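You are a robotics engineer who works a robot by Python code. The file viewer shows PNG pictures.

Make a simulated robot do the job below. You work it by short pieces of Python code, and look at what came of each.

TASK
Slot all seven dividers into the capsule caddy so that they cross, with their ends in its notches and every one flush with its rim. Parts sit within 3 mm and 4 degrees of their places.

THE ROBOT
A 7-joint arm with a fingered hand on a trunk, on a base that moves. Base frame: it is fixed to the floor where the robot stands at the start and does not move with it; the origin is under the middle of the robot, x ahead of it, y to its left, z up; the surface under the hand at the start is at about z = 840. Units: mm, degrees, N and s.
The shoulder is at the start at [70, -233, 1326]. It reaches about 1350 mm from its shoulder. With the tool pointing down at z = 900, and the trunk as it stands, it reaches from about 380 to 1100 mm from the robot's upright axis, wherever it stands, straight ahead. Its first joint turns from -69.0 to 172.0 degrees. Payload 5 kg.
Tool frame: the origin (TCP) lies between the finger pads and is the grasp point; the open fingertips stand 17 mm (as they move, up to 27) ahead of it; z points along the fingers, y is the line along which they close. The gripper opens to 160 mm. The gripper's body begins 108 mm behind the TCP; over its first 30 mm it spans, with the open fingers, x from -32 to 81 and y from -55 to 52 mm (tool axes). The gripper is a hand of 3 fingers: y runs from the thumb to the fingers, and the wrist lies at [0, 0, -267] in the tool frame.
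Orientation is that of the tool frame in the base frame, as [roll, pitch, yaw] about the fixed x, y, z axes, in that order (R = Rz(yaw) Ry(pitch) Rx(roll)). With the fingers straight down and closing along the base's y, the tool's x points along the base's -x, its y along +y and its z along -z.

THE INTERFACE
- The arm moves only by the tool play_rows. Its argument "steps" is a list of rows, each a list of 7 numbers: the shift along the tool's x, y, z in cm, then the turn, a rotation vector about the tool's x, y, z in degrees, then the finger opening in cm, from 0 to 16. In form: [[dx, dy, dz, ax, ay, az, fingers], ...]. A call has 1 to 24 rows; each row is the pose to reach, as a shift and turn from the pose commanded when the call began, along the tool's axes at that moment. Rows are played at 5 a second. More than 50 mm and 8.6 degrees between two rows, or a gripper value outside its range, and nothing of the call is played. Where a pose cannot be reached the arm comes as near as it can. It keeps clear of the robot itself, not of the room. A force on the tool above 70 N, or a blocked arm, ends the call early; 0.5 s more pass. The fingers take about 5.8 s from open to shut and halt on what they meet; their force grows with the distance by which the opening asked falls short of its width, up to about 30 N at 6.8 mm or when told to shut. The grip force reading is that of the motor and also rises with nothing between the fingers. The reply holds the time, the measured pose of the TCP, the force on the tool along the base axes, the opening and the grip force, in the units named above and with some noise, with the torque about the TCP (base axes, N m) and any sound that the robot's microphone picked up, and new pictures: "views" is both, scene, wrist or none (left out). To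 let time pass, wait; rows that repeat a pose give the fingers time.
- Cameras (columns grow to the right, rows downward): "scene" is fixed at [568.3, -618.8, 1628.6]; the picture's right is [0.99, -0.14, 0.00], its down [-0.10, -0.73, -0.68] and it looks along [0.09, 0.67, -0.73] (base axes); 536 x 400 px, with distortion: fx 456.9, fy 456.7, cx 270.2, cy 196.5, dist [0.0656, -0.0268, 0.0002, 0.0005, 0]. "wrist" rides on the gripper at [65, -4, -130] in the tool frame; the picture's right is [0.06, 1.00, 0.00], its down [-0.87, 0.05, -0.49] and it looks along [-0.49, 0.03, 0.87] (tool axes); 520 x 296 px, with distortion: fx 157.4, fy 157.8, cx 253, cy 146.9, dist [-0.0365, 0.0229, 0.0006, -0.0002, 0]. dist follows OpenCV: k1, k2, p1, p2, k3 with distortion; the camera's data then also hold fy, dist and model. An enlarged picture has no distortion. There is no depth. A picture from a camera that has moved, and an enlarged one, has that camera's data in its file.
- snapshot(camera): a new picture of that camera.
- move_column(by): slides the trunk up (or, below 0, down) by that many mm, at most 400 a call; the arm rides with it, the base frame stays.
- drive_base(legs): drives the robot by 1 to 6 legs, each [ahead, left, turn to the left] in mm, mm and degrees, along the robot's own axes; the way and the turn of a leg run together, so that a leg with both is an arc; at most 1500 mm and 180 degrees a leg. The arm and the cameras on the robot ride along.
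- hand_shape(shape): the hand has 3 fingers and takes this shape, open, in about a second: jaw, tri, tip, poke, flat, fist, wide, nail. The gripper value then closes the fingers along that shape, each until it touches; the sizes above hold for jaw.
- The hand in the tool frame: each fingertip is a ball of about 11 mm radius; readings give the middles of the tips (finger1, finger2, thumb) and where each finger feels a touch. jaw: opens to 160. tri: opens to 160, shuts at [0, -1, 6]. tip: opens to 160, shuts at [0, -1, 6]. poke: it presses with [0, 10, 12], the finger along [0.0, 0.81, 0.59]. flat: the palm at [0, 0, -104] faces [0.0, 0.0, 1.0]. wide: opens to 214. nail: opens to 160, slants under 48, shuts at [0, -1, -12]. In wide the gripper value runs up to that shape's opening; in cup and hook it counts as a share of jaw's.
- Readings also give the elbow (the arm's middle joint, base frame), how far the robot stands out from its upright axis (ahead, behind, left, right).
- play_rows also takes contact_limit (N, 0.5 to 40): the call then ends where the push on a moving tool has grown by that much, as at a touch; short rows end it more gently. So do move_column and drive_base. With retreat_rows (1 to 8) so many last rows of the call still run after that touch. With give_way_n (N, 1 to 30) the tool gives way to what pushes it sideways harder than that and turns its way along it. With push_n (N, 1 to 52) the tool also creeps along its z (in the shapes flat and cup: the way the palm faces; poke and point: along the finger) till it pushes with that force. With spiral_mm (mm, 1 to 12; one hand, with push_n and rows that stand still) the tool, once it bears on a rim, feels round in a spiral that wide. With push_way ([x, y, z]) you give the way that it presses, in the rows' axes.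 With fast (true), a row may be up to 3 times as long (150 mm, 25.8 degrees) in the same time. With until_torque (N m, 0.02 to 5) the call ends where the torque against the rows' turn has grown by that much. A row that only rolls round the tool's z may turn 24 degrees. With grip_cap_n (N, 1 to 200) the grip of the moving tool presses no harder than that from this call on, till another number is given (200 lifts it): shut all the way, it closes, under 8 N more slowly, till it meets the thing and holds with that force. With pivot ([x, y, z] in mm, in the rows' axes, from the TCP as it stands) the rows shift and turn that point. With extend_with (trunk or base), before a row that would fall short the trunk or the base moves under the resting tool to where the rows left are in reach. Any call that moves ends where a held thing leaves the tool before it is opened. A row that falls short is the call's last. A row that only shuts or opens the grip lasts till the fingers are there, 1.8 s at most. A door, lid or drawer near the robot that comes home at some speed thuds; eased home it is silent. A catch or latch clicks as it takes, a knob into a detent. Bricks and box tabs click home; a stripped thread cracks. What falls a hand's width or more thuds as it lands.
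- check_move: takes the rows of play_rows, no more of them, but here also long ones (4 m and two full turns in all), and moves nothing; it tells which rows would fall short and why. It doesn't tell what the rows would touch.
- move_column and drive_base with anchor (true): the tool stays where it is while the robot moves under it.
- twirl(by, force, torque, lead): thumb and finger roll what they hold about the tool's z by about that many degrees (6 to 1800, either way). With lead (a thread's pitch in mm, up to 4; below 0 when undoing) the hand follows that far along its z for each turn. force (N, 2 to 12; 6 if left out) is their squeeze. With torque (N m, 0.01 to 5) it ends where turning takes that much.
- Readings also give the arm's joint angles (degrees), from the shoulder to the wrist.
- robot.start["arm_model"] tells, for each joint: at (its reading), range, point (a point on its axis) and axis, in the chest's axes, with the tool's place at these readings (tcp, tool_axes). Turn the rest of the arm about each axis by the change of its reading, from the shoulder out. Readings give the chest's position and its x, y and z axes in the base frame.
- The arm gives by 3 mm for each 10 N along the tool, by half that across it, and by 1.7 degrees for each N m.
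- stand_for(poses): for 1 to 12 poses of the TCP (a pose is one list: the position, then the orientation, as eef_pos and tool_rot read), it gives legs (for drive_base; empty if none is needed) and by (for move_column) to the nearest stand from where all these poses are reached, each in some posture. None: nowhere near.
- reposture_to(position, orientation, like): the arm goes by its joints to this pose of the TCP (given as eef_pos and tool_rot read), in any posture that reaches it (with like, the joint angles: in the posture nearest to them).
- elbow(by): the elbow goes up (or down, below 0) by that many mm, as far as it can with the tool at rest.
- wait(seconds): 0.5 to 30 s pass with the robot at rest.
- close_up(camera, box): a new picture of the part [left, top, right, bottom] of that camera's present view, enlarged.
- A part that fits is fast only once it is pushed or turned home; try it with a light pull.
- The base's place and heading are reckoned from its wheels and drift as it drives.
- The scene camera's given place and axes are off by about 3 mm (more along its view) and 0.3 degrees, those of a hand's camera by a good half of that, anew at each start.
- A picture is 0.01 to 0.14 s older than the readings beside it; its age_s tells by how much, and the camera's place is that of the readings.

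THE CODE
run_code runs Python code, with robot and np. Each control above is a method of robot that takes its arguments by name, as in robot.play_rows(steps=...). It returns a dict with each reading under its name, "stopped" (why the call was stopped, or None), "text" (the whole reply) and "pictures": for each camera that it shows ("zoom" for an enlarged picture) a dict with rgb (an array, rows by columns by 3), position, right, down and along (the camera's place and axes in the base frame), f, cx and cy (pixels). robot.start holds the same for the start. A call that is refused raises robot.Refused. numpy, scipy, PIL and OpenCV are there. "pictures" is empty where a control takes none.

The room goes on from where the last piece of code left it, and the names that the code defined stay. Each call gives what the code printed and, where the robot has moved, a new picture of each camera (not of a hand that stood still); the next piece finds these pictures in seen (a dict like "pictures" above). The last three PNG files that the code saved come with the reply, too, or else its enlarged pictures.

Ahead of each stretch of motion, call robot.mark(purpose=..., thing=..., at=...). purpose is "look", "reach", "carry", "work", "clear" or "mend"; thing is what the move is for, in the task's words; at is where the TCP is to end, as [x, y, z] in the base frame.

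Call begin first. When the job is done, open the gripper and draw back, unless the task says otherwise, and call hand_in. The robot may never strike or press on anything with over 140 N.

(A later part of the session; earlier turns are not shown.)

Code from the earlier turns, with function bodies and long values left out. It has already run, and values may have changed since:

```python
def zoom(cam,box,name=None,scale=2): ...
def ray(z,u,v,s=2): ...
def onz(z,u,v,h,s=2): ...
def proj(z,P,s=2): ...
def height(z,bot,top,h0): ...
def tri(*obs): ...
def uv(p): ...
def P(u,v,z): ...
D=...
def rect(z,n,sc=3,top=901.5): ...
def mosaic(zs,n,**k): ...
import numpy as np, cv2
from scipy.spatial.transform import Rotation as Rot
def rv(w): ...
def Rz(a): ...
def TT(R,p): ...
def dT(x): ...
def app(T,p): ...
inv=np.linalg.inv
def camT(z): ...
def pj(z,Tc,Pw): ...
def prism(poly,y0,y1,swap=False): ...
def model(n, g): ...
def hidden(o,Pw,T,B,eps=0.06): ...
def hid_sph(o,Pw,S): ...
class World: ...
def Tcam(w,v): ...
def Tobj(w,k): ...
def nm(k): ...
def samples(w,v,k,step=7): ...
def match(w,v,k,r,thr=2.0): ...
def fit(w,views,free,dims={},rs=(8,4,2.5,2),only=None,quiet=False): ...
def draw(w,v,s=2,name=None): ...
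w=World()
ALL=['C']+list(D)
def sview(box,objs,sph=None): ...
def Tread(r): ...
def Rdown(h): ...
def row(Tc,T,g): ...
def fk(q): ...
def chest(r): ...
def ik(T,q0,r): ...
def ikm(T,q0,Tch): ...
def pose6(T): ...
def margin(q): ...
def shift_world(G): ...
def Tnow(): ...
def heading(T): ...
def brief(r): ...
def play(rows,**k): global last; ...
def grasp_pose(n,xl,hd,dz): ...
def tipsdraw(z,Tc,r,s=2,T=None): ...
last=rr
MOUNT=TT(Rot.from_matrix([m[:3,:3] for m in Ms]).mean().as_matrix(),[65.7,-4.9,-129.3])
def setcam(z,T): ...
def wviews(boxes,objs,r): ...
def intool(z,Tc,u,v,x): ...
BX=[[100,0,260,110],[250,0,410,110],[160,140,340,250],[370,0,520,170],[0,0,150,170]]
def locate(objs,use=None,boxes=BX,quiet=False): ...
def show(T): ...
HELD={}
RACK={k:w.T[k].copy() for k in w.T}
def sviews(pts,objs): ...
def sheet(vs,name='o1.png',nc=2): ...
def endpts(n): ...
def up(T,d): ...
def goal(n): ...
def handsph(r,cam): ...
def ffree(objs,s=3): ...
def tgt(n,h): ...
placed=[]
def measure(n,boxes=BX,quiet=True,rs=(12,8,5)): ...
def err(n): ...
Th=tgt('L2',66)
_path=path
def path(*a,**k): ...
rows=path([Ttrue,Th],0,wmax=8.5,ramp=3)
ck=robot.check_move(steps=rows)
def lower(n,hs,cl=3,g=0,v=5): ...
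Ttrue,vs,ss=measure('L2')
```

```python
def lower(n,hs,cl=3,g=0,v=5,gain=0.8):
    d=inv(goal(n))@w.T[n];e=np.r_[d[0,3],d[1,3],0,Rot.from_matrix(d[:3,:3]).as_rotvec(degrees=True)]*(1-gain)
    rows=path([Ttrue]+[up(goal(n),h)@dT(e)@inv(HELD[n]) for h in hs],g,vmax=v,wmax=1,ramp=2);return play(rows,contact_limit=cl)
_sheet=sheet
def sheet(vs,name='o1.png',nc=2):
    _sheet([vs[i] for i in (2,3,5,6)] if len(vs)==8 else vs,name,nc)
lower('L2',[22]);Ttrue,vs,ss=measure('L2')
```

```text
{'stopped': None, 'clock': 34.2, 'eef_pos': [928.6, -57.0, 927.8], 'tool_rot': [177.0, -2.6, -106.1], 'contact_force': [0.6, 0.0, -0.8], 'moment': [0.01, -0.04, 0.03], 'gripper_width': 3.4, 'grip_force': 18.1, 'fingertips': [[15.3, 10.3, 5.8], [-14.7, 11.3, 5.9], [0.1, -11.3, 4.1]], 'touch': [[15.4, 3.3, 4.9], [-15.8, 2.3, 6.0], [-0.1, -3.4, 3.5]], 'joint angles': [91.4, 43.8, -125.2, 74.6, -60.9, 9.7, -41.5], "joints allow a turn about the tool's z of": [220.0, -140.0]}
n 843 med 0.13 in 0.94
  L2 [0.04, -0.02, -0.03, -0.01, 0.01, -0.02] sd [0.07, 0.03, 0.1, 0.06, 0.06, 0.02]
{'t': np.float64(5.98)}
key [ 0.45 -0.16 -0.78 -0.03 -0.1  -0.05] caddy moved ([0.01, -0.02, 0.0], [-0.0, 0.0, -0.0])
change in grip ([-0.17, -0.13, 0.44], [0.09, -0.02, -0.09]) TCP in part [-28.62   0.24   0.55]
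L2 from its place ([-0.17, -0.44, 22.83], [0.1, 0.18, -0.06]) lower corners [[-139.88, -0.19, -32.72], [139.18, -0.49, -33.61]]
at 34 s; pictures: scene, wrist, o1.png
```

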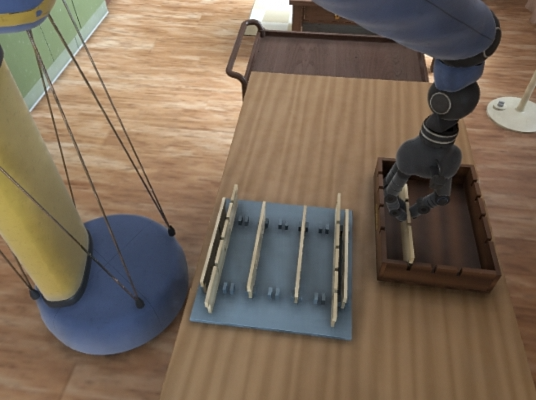

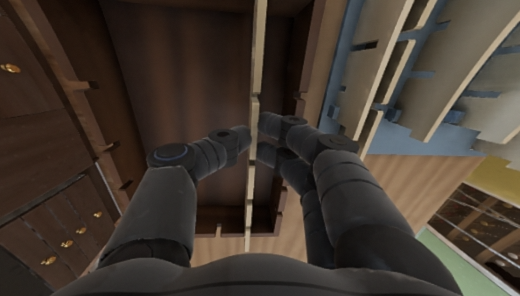

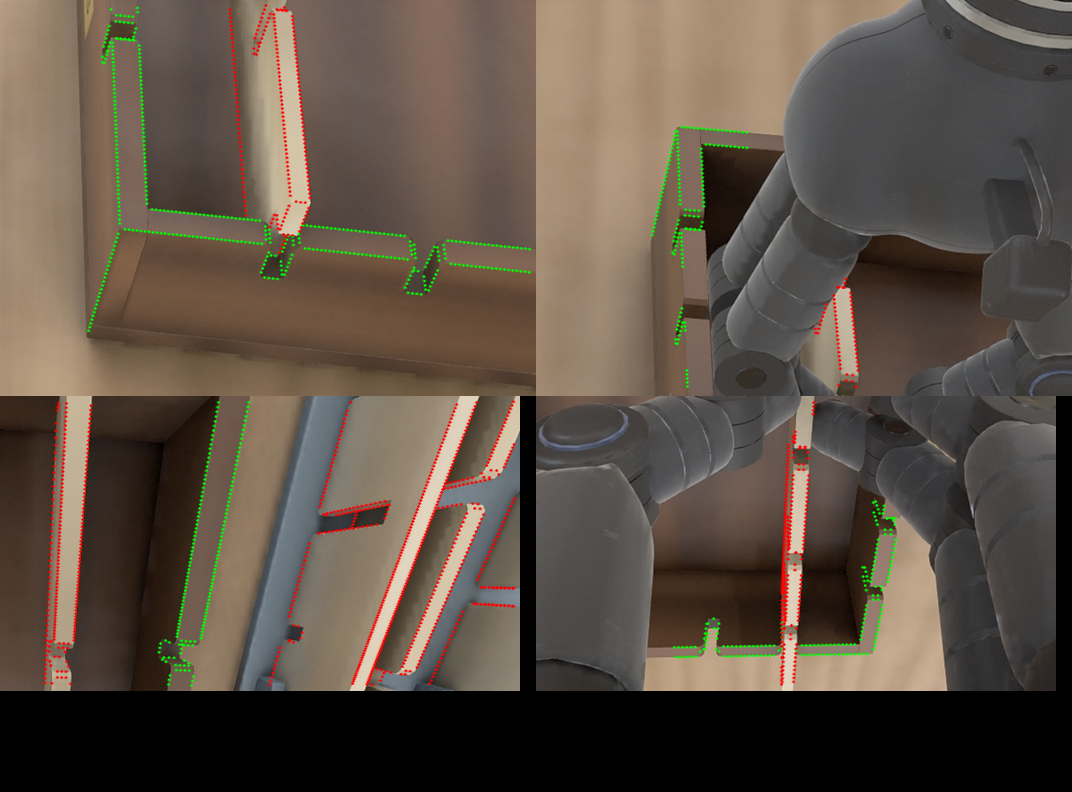

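```python
lower('L2',[19,0],v=4,gain=0.6);Ttrue,vs,ss=measure('L2')
```

```text
{'stopped': None, 'clock': 35.9, 'eef_pos': [928.2, -56.5, 906.0], 'tool_rot': [177.0, -2.6, -106.1], 'contact_force': [-0.1, 1.3, -0.4], 'moment': [0.0, -0.03, 0.0], 'gripper_width': 3.4, 'grip_force': 17.7, 'fingertips': [[15.3, 10.3, 5.8], [-14.7, 11.3, 5.9], [0.1, -11.3, 4.1]], 'touch': [[14.7, 3.2, 5.1], [-15.2, 2.7, 6.7], [0.6, -3.0, 3.9]], 'joint angles': [89.5, 43.2, -125.0, 73.1, -59.6, 9.5, -41.9], "joints allow a turn about the tool's z of": [230.0, -140.0]}
n 813 med 0.11 in 0.95
  L2 [0.02, -0.02, -0.01, -0.02, -0.0, -0.01] sd [0.07, 0.03, 0.1, 0.07, 0.06, 0.02]
{'t': np.float64(6.0)}
key [ 0.44 -1.17 -0.53 -0.01 -0.03 -0.02] caddy moved ([-0.0, 0.04, 0.0], [0.0, 0.0, 0.01])
change in grip ([0.07, 0.04, 0.02], [-0.01, -0.15, 0.03]) TCP in part [-28.68   0.21   0.61]
L2 from its place ([-0.6, 0.29, 0.34], [0.17, 0.05, -0.03]) lower corners [[-140.19, 0.53, -55.52], [138.88, 0.38, -55.79]]
at 36 s; pictures: scene, wrist, o1.png
```

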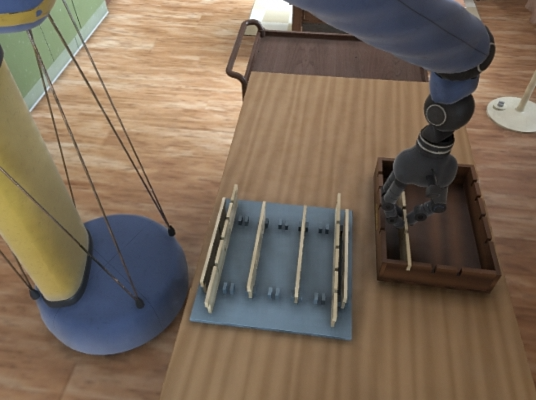

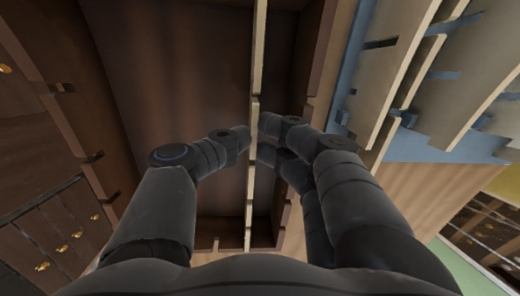

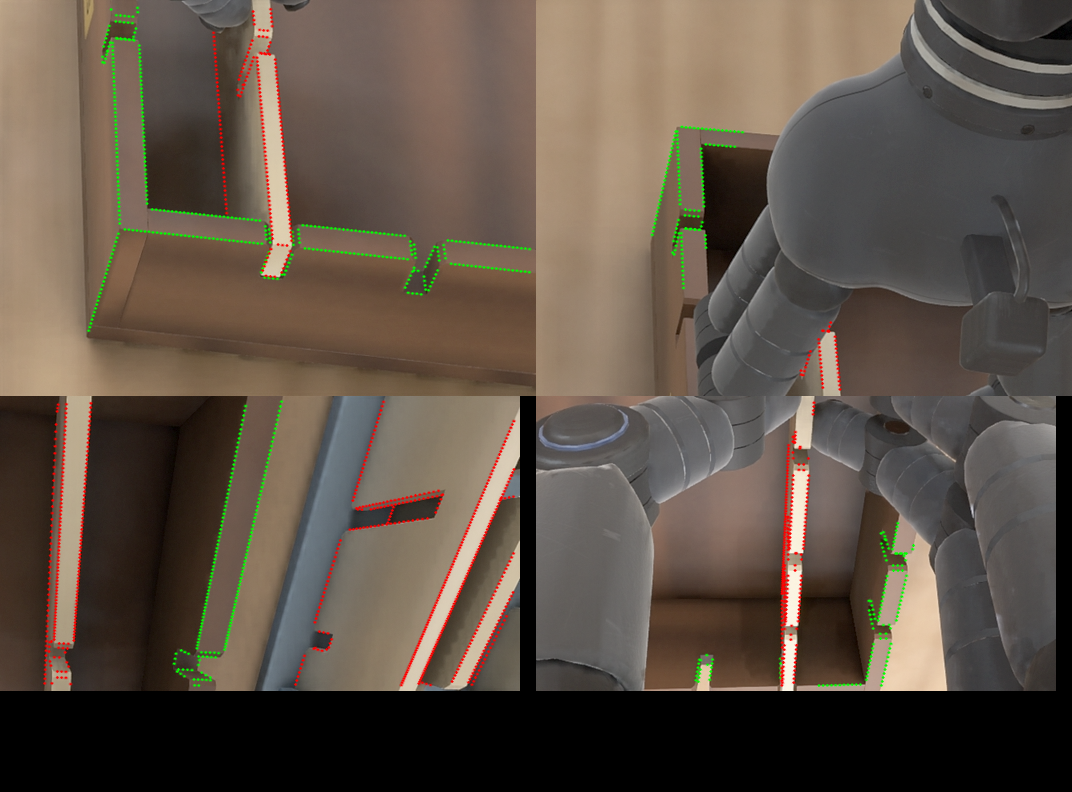

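```python
def release(n,h=32,op=9.5,shift=(0,0,0)):
    global Ttrue
    T1=Ttrue@TT(np.eye(3),shift);T2=up(T1,h)
    robot.mark(purpose='clear',thing='divider just slotted in',at=[float(a) for a in T2[:3,3]])
    f=lambda T,g:[float(a) for a in row(Ttrue,T,g)]
    play([f(T1,op)]*3+[f(up(T1,4),op),f(up(T1,12),op),f(up(T1,(12+h)/2+2),16),f(T2,16)])
    Ttrue=T2;placed.append(n);HELD.pop(n)
release('L2',shift=(-0.5,0,0.3))
Tg=grasp_pose('L3',w.g['LL']/2-25,254,-2)
robot.mark(purpose='reach',thing='second long divider, by its free end',at=[float(a) for a in Tg[:3,3]])
rows=path([Ttrue,up(TT(Tg[:3,:3],(Tg[:3,3]+Ttrue[:3,3])/2),30),up(Tg,32)],16,vmax=30,smooth=1.5);print(len(rows))
play(rows)
def survey(n,Tg):
    # refit the rack's parts and the hand's place from still pictures
    rk=[k for k in D if k not in placed];R0={k:w.T[k].copy() for k in rk}
    vs=wviews(BX,ALL,last);key=vs[0]['key'];ss=sviews([P(560,0,880),P(740,0,880),P(560,200,880),P(760,200,880)],ALL)
    fit(w,ss,ffree(rk),rs=(12,8,5,3,2),only=rk,quiet=True)
    fit(w,vs,{key:[3,0.4]},rs=(14,10,6,3),quiet=True)
    fit(w,vs+ss,{**ffree(rk,1),key:[3,0.4]},rs=(4,3,2),only=rk+['C'],quiet=True)
    Tt=Tcam(w,vs[0])@inv(MOUNT);print('key',w.x[key])
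    for k in rk: print(k,show(inv(R0[k])@w.T[k]))
    _sheet(ss[:2]+vs[1:3]);return Tt,vs,ss
def check_placed(ns=None):
    ns=ns or placed
    sc=sviews(list(app(w.T['C'],[[x,y,-10] for y in(-110,0,110) for x in (-50,50)])),ALL)
    fit(w,sc,{**ffree(['C'],1),**{k:[0.7,0.7,2,1,0.7,0.3] for k in ns}},rs=(8,5,3,2),only=['C']+placed,quiet=True)
    for k in ns: print(k,'from its place',show(inv(goal(k))@w.T[k]))
    print('caddy',show(inv(RACK['C'])@w.T['C']));return sc
sc=check_placed()
Ttrue,vs,ss=survey('L3',Tg)
```

```text
{'stopped': None, 'clock': 38.2, 'eef_pos': [926.6, -56.5, 936.0], 'tool_rot': [177.1, -2.5, -106.1], 'contact_force': [-0.5, 0.3, 0.4], 'moment': [-0.03, -0.01, 0.0], 'gripper_width': 16.8, 'grip_force': 0.1, 'fingertips': [[15.0, 17.2, 6.7], [-15.3, 18.1, 6.4], [0.5, -19.9, 4.9]], 'joint angles': [92.2, 44.1, -125.4, 75.4, -61.1, 9.8, -41.2], "joints allow a turn about the tool's z of": [220.0, -140.0]}
11
{'stopped': None, 'clock': 40.8, 'eef_pos': [734.3, -228.5, 931.3], 'tool_rot': [179.9, 0.1, -105.7], 'contact_force': [1.1, -0.6, -0.1], 'moment': [-0.03, 0.0, -0.01], 'gripper_width': 16.8, 'grip_force': 0.2, 'fingertips': [[15.0, 17.2, 6.7], [-15.3, 18.1, 6.4], [0.5, -19.9, 4.9]], 'joint angles': [89.8, 71.9, -119.8, 91.7, -60.1, -1.2, -55.1], "joints allow a turn about the tool's z of": [230.0, -120.0]}
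L2 from its place ([-0.73, 0.29, 0.2], [0.01, 0.04, -0.12])
caddy ([0.02, -0.01, 0.0], [0.0, 0.0, 0.0])
key [-1.86 -1.24 -0.64 -0.07  0.12 -0.13]
S1 ([0.01, 0.01, -0.0], [-0.01, 0.0, 0.01])
L1 ([-0.01, 0.0, -0.0], [-0.01, 0.0, 0.0])
S2 ([0.14, 0.03, -0.0], [-0.01, -0.0, 0.0])
S3 ([0.02, 0.02, -0.0], [0.11, 0.0, 0.03])
L3 ([-0.11, 0.05, 0.0], [-0.03, -0.0, -0.01])
S4 ([-0.63, 0.09, -0.0], [-0.06, -0.0, 0.02])
at 41 s; pictures: scene, wrist, o1.png
```

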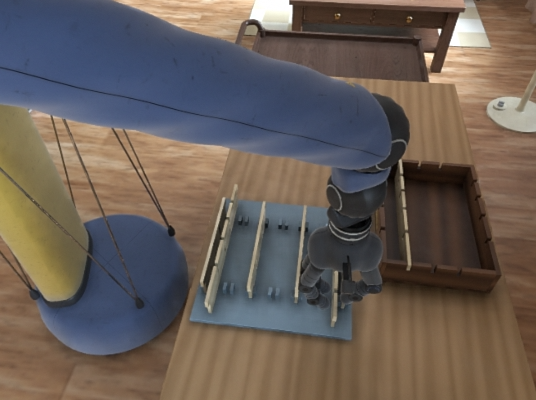

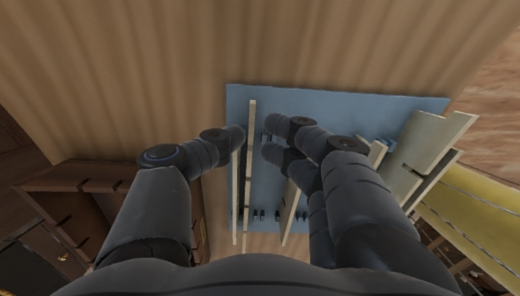

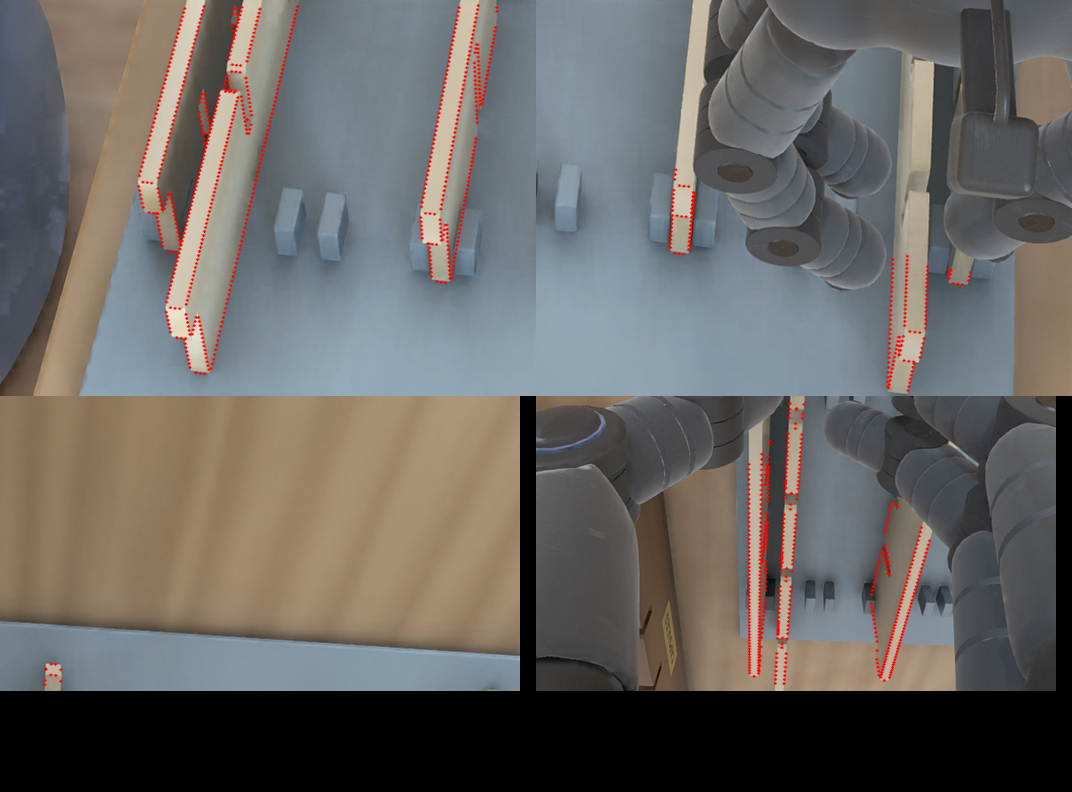

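```python
BX=[[100,0,260,110],[250,0,410,110],[160,150,340,258],[370,0,520,170],[0,0,150,170],[180,70,330,155],[0,140,140,250],[370,140,520,250]]
def grasp_pose(n,xl,hd,dz,roll=-2.5):
    T=w.T[n];h=heading(T);h=h+180*round((hd-h)/180)
    return TT(Rdown(h)@rv([roll,0,0]),app(T,[xl,0,0])+[0,0,dz])
Ttrue,vs,ss=survey('L3',Tg)
Tg=grasp_pose('L3',w.g['LL']/2-24.5,254,-3)
print('S4 end in tool',app(inv(Tg)@w.T['S4'],[w.g['LS']/2,0,0]),'to go',show(inv(Ttrue)@Tg))
def descend(Tg,op=15):
    rows=path([Ttrue,up(Tg,21),Tg],op,vmax=6,ramp=2);return play(rows,contact_limit=3)
descend(Tg,16)
Ttrue,vs,ss=survey('L3',Tg);print('to go',show(inv(Ttrue)@Tg));_sheet([ss[1],vs[5]])
```

```text
key [-1.73 -1.24 -0.73 -0.05  0.07 -0.13]
S1 ([0.06, 0.0, -0.0], [0.03, 0.0, -0.0])
L1 ([-0.02, 0.0, 0.01], [-0.01, 0.0, 0.0])
S2 ([-0.05, 0.0, -0.01], [-0.02, -0.0, 0.0])
S3 ([-0.02, 0.0, -0.01], [-0.06, 0.0, -0.01])
L3 ([0.03, 0.02, 0.0], [0.03, -0.0, -0.02])
S4 ([-0.01, 0.04, -0.0], [0.01, -0.0, -0.02])
S4 end in tool [-15.64 -17.48  -3.71] to go ([1.68, -2.82, 31.29], [-2.4, 0.15, 0.02])
{'stopped': None, 'clock': 42.6, 'eef_pos': [740.2, -233.0, 899.3], 'tool_rot': [177.5, -0.1, -105.6], 'contact_force': [-0.2, -0.1, -0.3], 'moment': [-0.03, 0.0, 0.0], 'gripper_width': 16.8, 'grip_force': 0.1, 'fingertips': [[15.0, 17.2, 6.7], [-15.3, 18.1, 6.4], [0.5, -19.9, 4.9]], 'joint angles': [86.8, 68.8, -120.0, 87.0, -59.1, 1.4, -56.2], "joints allow a turn about the tool's z of": [230.0, -120.0]}
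key [-1.09 -0.58 -2.09 -0.04 -0.   -0.07]
S1 ([-0.0, 0.0, 0.0], [-0.01, 0.0, -0.0])
L1 ([-0.03, -0.01, 0.01], [0.01, 0.0, 0.0])
S2 ([0.07, 0.01, -0.01], [-0.0, 0.0, 0.0])
S3 ([-0.03, 0.03, -0.01], [-0.01, 0.0, -0.0])
L3 ([-0.03, -0.08, 0.0], [0.1, -0.0, 0.01])
S4 ([-0.0, -0.14, 0.0], [0.04, -0.0, -0.07])
to go ([-1.3, 3.7, 0.9], [-0.03, -0.06, 0.02])
at 43 s; pictures: scene, wrist, o1.png
```

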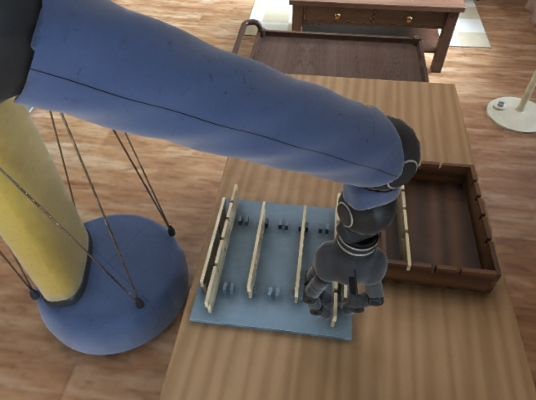

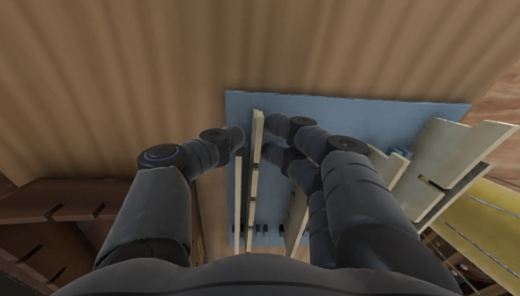

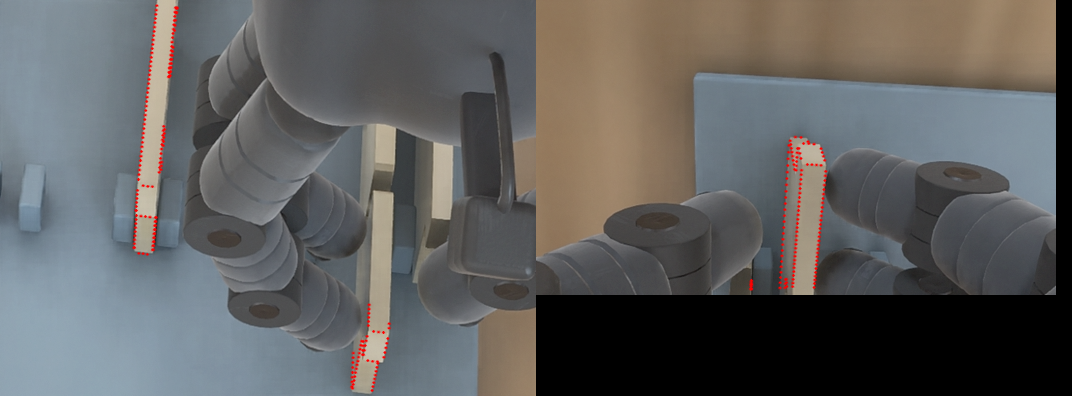

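```python
def close_on(n,d,cap):
    global Ttrue
    rw=[d[0]/10,d[1]/10,d[2]/10,0,0,0];rw=[float(a) for a in rw]
    play([rw+[1.3]]+[rw+[0.0]]*3,grip_cap_n=cap)
    Ttrue,vs,ss=survey(n,None);HELD[n]=inv(Ttrue)@w.T[n];print('TCP in part',inv(HELD[n])[:3,3]);_sheet([ss[0],ss[1],vs[5],vs[2]])
close_on('L3',(-0.9,3.4,0.9),28)
```

```text
{'stopped': None, 'clock': 44.3, 'eef_pos': [738.0, -231.9, 899.2], 'tool_rot': [177.5, -0.1, -105.6], 'contact_force': [0.0, -0.4, -0.1], 'mean force': [-0.07, -0.1, -0.02], 'moment': [-0.04, -0.03, 0.02], 'gripper_width': 1.7, 'grip_force': 28.4, 'fingertips': [[14.4, 10.4, 6.3], [-14.8, 10.3, 5.6], [0.5, -12.7, 3.9]], 'touch': [[14.9, 3.1, 5.4], [-14.6, 3.0, 5.8], [-0.6, -3.1, 4.2]], 'joint angles': [86.7, 69.0, -120.0, 87.5, -59.0, 1.1, -56.1], "joints allow a turn about the tool's z of": [230.0, -120.0]}
key [-0.   -1.24 -0.87 -0.05 -0.01 -0.11]
S1 ([-0.0, -0.0, 0.0], [-0.0, 0.0, -0.0])
L1 ([0.0, -0.0, 0.01], [-0.0, 0.0, 0.0])
S2 ([-0.05, -0.0, -0.02], [-0.0, 0.0, -0.0])
S3 ([0.57, -0.02, -0.01], [0.42, 0.0, -0.01])
L3 ([-0.28, -0.57, -0.0], [1.26, -0.01, 0.24])
S4 ([-0.03, 0.13, 0.0], [-0.09, -0.0, 0.0])
TCP in part [125.2    0.23  -3.71]
at 44 s; pictures: scene, wrist, o1.png
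```

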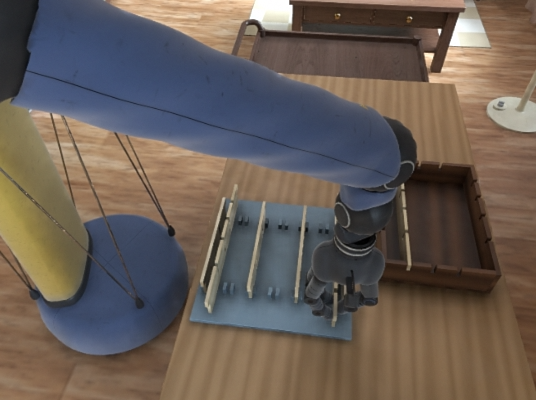

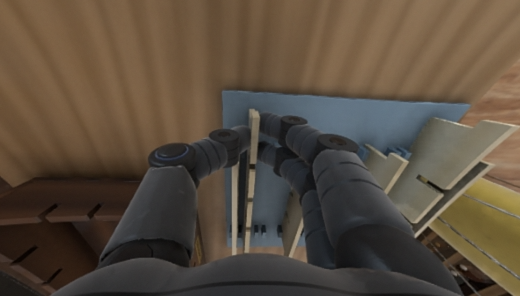

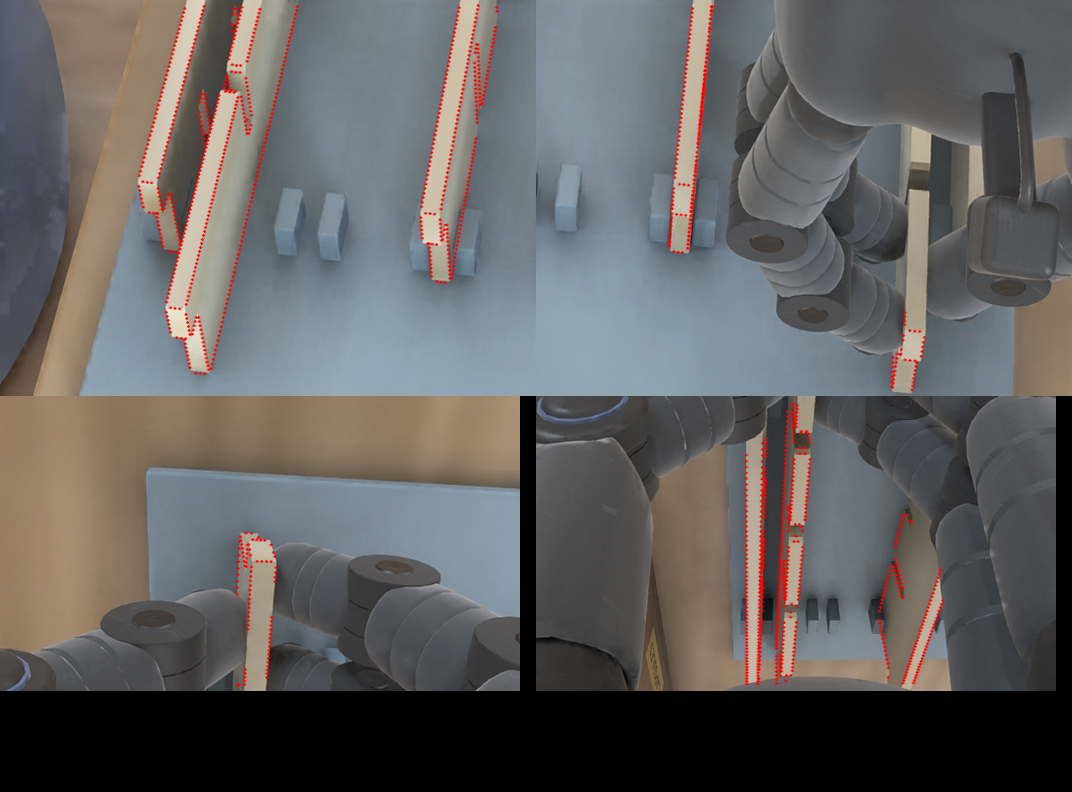

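```python
def lift(n,h=80):
    global Ttrue,vs,ss
    robot.mark(purpose='carry',thing=('long' if n[0]=='L' else 'short')+' divider',at=[float(a) for a in tgt(n,0)[:3,3]])
    rows=path([Ttrue,up(Ttrue,h)],0,vmax=18,ramp=4);play(rows)
    Ttrue,vs,ss=measure_air(n)
def measure_air(n,rs=(20,14,10,6,4)):
    w.T[n]=Tread(last)@HELD[n];H0=HELD[n]
    vs=wviews(BX,ALL,last);key=vs[0]['key'];ss=sviews(endpts(n),ALL)
    fit(w,vs,{key:[3,0.4]},rs=(14,10,6,3,2),only=[k for k in ALL if k!=n],quiet=True)
    Tt=Tcam(w,vs[0])@inv(MOUNT);w.T[n]=Tt@HELD[n]
    fit(w,vs+ss,{n:[4,3]},rs=rs,only=[n],quiet=True);fit(w,vs+ss,{n:[2,1.5]},rs=(8,5,3,2),only=[n])
    HELD[n]=inv(Tt)@w.T[n];print('key',w.x[key],'change in grip',show(inv(H0)@HELD[n]),'TCP in part',inv(HELD[n])[:3,3])
    L=(w.g['LL'] if n[0]=='L' else w.g['LS'])/2-9;print('low corners',app(w.T[n],[[-L,0,-56],[L,0,-56]]))
    _sheet(ss+[vs[5],vs[2]]);return Tt,vs,ss
lift('L3')
```

```text
{'stopped': None, 'clock': 46.5, 'eef_pos': [737.8, -232.1, 979.8], 'tool_rot': [177.5, 0.2, -105.7], 'contact_force': [-1.0, -0.6, -1.0], 'moment': [-0.08, 0.03, -0.03], 'gripper_width': 1.7, 'grip_force': 28.5, 'fingertips': [[14.4, 10.4, 6.3], [-14.8, 11.4, 6.2], [0.5, -12.7, 3.9]], 'touch': [[15.2, 3.6, 4.7], [-15.1, 2.7, 6.1], [-0.2, -2.9, 5.2]], 'joint angles': [94.0, 72.5, -118.6, 92.0, -67.0, 1.5, -55.6], "joints allow a turn about the tool's z of": [230.0, -120.0]}
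n 311 med 0.22 in 0.87
  L3 [0.06, 0.06, 0.03, -0.0, -0.04, -0.03] sd [0.15, 0.07, 0.19, 0.08, 0.11, 0.03]
key [ 0.83 -1.04 -1.76  0.02  0.   -0.16] change in grip ([0.44, -0.17, -1.4], [-0.02, -1.31, 0.16]) TCP in part [124.67   0.06  -5.16]
low corners [[ 806.92   19.92  924.97]
 [ 733.57 -249.28  930.29]]
at 47 s; pictures: scene, wrist, o1.png
```

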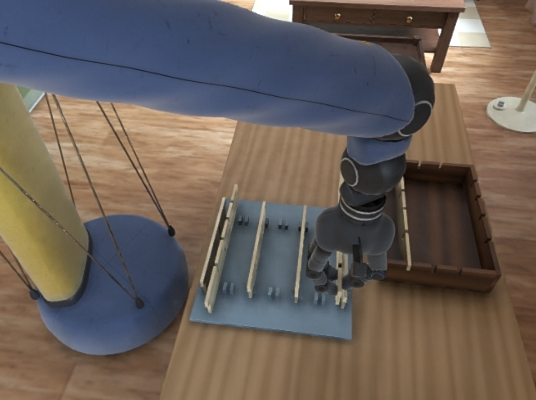

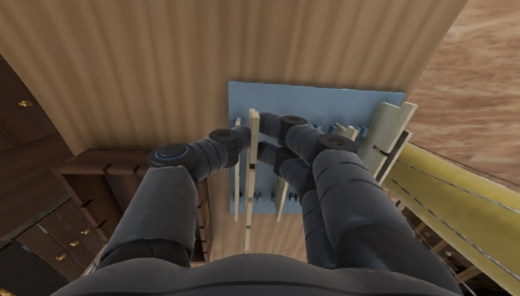

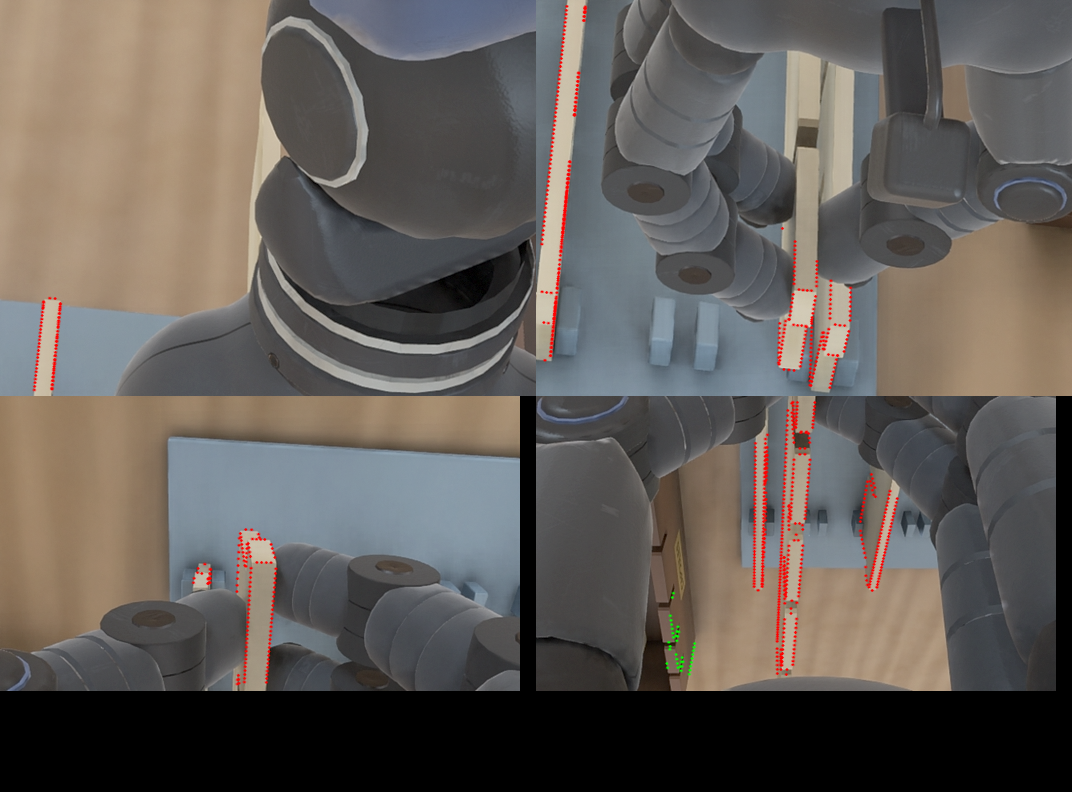

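```python
def settle(s=0.6):
    global last
    last=robot.wait(seconds=s);print('settled',last['eef_pos'],last['tool_rot'])
def carry(n,h=72,bump=8,**k):
    global Ttrue,vs,ss
    Th=tgt(n,h);hm=(heading(Th)+heading(Ttrue))/2
    tl=lambda T:Rot.from_matrix(Rdown(heading(T)).T@T[:3,:3]).as_rotvec(degrees=True)
    Tm=TT(Rdown(hm)@rv((tl(Th)+tl(Ttrue))/2),(Th[:3,3]+Ttrue[:3,3])/2+[0,0,bump])
    rows=path([Ttrue,Tm,Th],0,**{**dict(wmax=8.4,ramp=3,smooth=2),**k});print(len(rows));ck=robot.check_move(steps=rows);print(ck['text'])
    assert 'every row' in ck['text']
    play(rows);settle();Ttrue,vs,ss=measure(n,rs=(16,12,8,5))
carry('L3')
```

```text
24
every row is in reach
fingertips at the last pose, as now bent (base frame): [[1072.0, 80.0, 964.0], [1064.0, 51.0, 965.0], [1046.0, 71.0, 965.0]]
{'stopped': None, 'clock': 51.8, 'eef_pos': [1058.7, 69.0, 970.6], 'tool_rot': [176.1, 1.2, 73.8], 'contact_force': [0.0, 0.1, -0.5], 'moment': [0.1, -0.04, 0.0], 'gripper_width': 1.7, 'grip_force': 28.2, 'fingertips': [[14.4, 10.4, 6.3], [-15.3, 10.0, 5.7], [0.5, -12.7, 3.9]], 'touch': [[15.2, 2.9, 5.5], [-14.9, 2.5, 6.3], [-0.8, -2.2, 5.3]], 'joint angles': [78.7, 33.8, -92.8, 59.9, -75.1, -7.3, 131.4], "joints allow a turn about the tool's z of": [40.0, -320.0]}
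settled [1059.0, 69.5, 970.5] [176.1, 1.2, 73.9]
n 723 med 0.16 in 0.94
  L3 [0.04, -0.03, -0.05, -0.01, 0.01, -0.01] sd [0.08, 0.04, 0.08, 0.06, 0.04, 0.02]
{'t': np.float64(6.0)}
key [ 0.17 -0.22 -0.34 -0.01  0.   -0.1 ] caddy moved ([-0.03, -0.0, 0.0], [0.0, -0.0, -0.01])
change in grip ([-0.34, 0.0, -0.45], [0.17, 0.1, -0.04]) TCP in part [125.02   0.13  -4.48]
L3 from its place ([4.09, -0.67, 70.3], [0.06, 0.05, 0.04]) lower corners [[-135.5, -0.71, 14.42], [143.57, -0.51, 14.17]]
at 52 s; pictures: scene, wrist, o1.png
```

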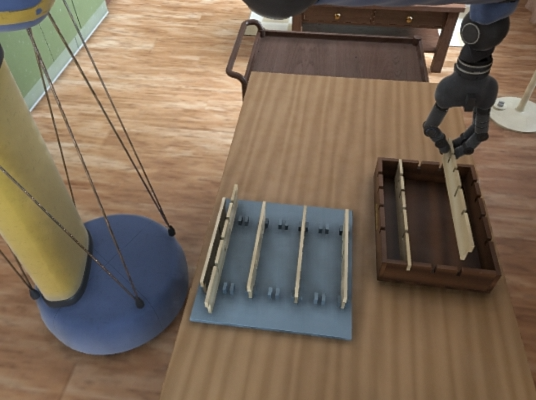

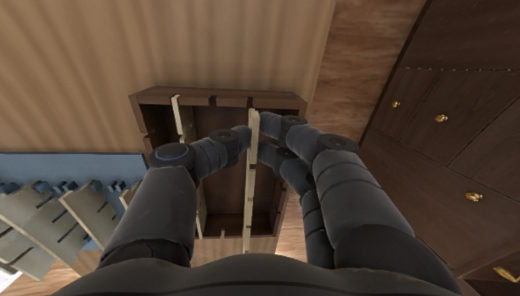

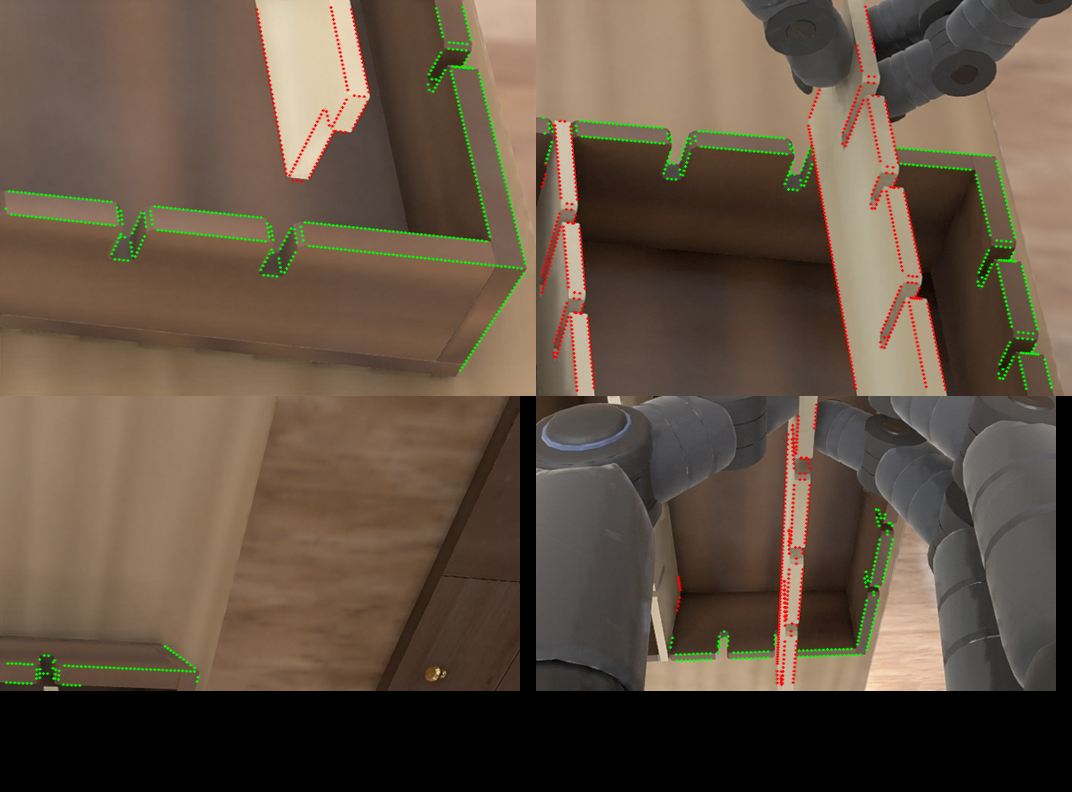

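```python
def sheet(vs,name='o1.png',nc=2):
    _sheet([vs[i] for i in (2,3,5,6)] if len(vs)==8 else vs,name,nc)
lower('L3',[62,45],gain=1.0,v=4,cl=2.5);Ttrue,vs,ss=measure('L3')
```

```text
{'stopped': None, 'clock': 54.4, 'eef_pos': [1055.8, 63.8, 944.8], 'tool_rot': [176.1, 1.2, 73.9], 'contact_force': [-0.8, -0.3, -0.3], 'moment': [0.06, -0.01, -0.02], 'gripper_width': 1.7, 'grip_force': 27.5, 'fingertips': [[14.4, 10.4, 6.3], [-15.7, 11.1, 6.5], [0.5, -12.7, 3.9]], 'touch': [[15.0, 2.9, 5.0], [-14.5, 2.9, 5.4], [-0.4, -2.4, 4.5]], 'joint angles': [77.1, 33.6, -92.9, 58.7, -73.4, -7.7, 130.2], "joints allow a turn about the tool's z of": [50.0, -320.0]}
n 730 med 0.12 in 0.93
  L3 [0.02, -0.02, -0.03, -0.03, 0.03, -0.02] sd [0.08, 0.04, 0.08, 0.06, 0.04, 0.02]
{'t': np.float64(6.0)}
key [ 0.5  -0.68 -1.13 -0.01 -0.02 -0.12] caddy moved ([0.02, 0.02, 0.0], [-0.0, -0.0, 0.01])
change in grip ([0.02, 0.0, 0.03], [0.01, 0.01, -0.02]) TCP in part [125.     0.16  -4.49]
L3 from its place ([-1.45, 0.65, 45.11], [0.1, 0.06, 0.02]) lower corners [[-141.05, 0.69, -10.74], [138.02, 0.81, -11.05]]
at 54 s; pictures: scene, wrist, o1.png
```

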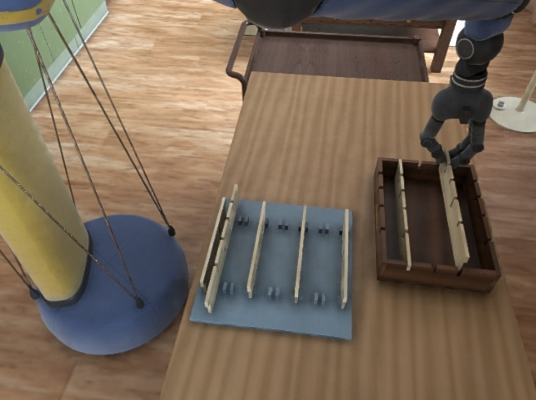

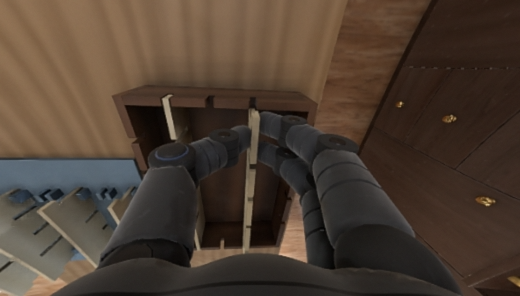

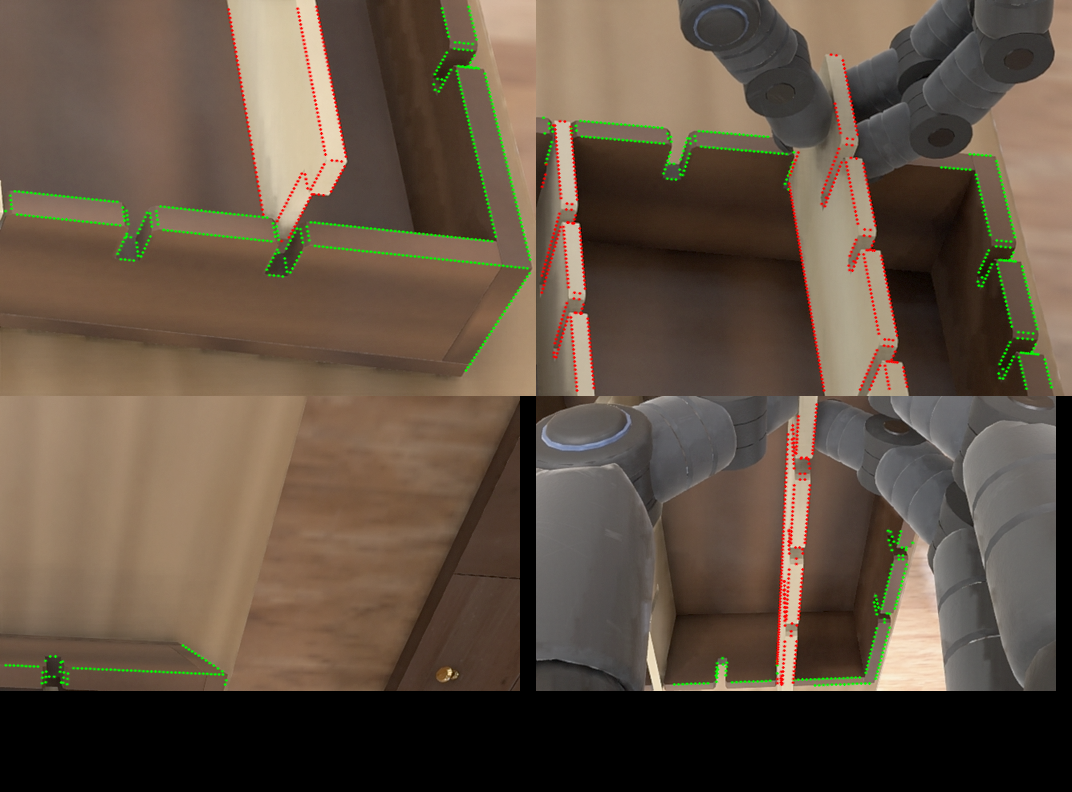

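```python
lower('L3',[43,27],gain=0.85,v=3,cl=2.5);Ttrue,vs,ss=measure('L3')
```

```text
{'stopped': None, 'clock': 56.4, 'eef_pos': [1056.8, 66.6, 925.6], 'tool_rot': [176.1, 1.2, 73.9], 'contact_force': [-0.3, -0.1, -0.6], 'moment': [0.08, -0.01, 0.0], 'gripper_width': 1.6, 'grip_force': 27.8, 'fingertips': [[14.4, 10.4, 6.3], [-15.4, 9.7, 6.9], [0.5, -12.7, 3.9]], 'touch': [[15.3, 3.7, 4.9], [-15.0, 3.2, 5.4], [0.1, -3.2, 4.5]], 'joint angles': [75.9, 32.9, -93.0, 57.2, -72.2, -7.9, 129.4], "joints allow a turn about the tool's z of": [50.0, -320.0]}
n 694 med 0.1 in 0.96
  L3 [0.03, -0.01, -0.03, -0.02, 0.02, -0.01] sd [0.08, 0.04, 0.08, 0.06, 0.04, 0.02]
{'t': np.float64(6.0)}
key [ 0.47  0.83 -0.78  0.02 -0.03 -0.15] caddy moved ([0.01, 0.01, 0.0], [-0.0, -0.0, -0.0])
change in grip ([0.04, -0.05, -0.01], [-0.01, 0.0, 0.03]) TCP in part [124.96   0.14  -4.48]
L3 from its place ([0.14, 0.39, 26.25], [0.12, 0.04, 0.07]) lower corners [[-139.43, 0.32, -29.66], [139.64, 0.68, -29.83]]
at 56 s; pictures: scene, wrist, o1.png
```

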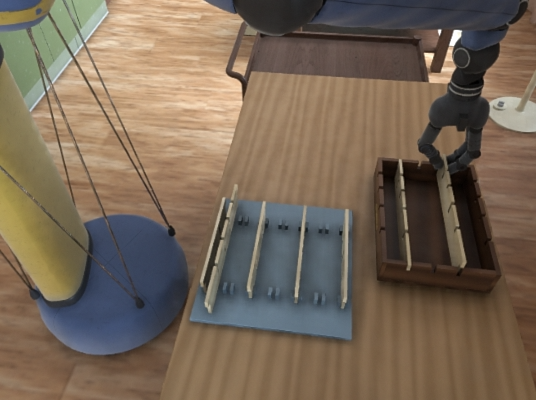

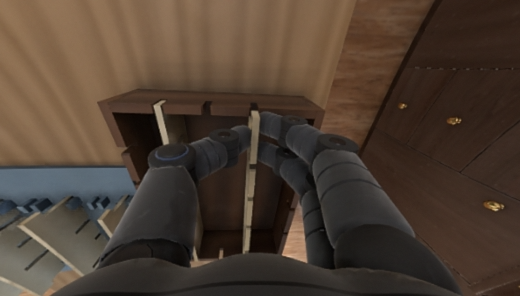

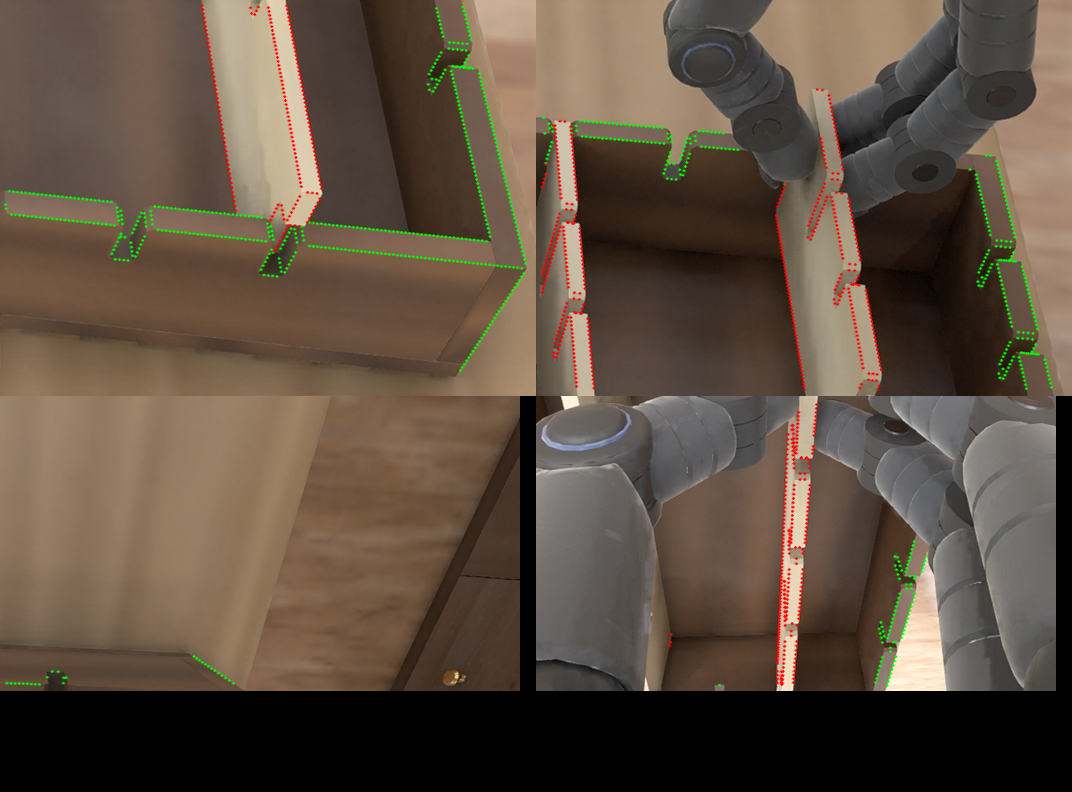

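```python
def dip(n,h,ang=-1.8,x0=-0.2,y0=0.1):
    pv=TT(np.eye(3),[139,0,-45]);G=up(goal(n),h)@TT(np.eye(3),[x0,y0,0])@pv@TT(rv([0,ang,0]),[0,0,0])@inv(pv)
    rows=path([Ttrue,G@inv(HELD[n])],0,vmax=2,wmax=0.6,ramp=2);play(rows,contact_limit=2.5)
dip('L3',22.5);Ttrue,vs,ss=measure('L3')
```

```text
{'stopped': None, 'clock': 57.6, 'eef_pos': [1057.4, 64.1, 923.5], 'tool_rot': [175.9, -0.5, 74.0], 'contact_force': [-0.6, 1.3, 0.7], 'moment': [0.14, -0.01, -0.03], 'gripper_width': 1.9, 'grip_force': 28.0, 'fingertips': [[14.4, 10.4, 6.3], [-15.4, 9.7, 6.9], [0.5, -12.7, 3.9]], 'touch': [[14.8, 2.6, 6.9], [-14.6, 2.3, 6.7], [-0.1, -2.6, 4.3]], 'joint angles': [75.3, 33.8, -92.2, 57.5, -70.9, -7.1, 128.6], "joints allow a turn about the tool's z of": [50.0, -320.0]}
n 672 med 0.1 in 0.96
  L3 [0.01, -0.0, -0.01, -0.01, 0.01, -0.0] sd [0.08, 0.04, 0.09, 0.06, 0.04, 0.02]
{'t': np.float64(5.99)}
key [ 0.84 -0.41 -0.35  0.03 -0.15 -0.09] caddy moved ([-0.01, 0.0, 0.0], [0.0, -0.0, 0.0])
change in grip ([-0.01, 0.41, -0.01], [-0.18, -0.06, -0.1]) TCP in part [124.96  -0.04  -4.6 ]
L3 from its place ([-1.32, -0.54, 19.39], [-0.19, -1.74, -0.03]) lower corners [[-139.08, -0.65, -40.82], [139.86, -0.8, -32.34]]
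at 58 s; pictures: scene, wrist, o1.png
```

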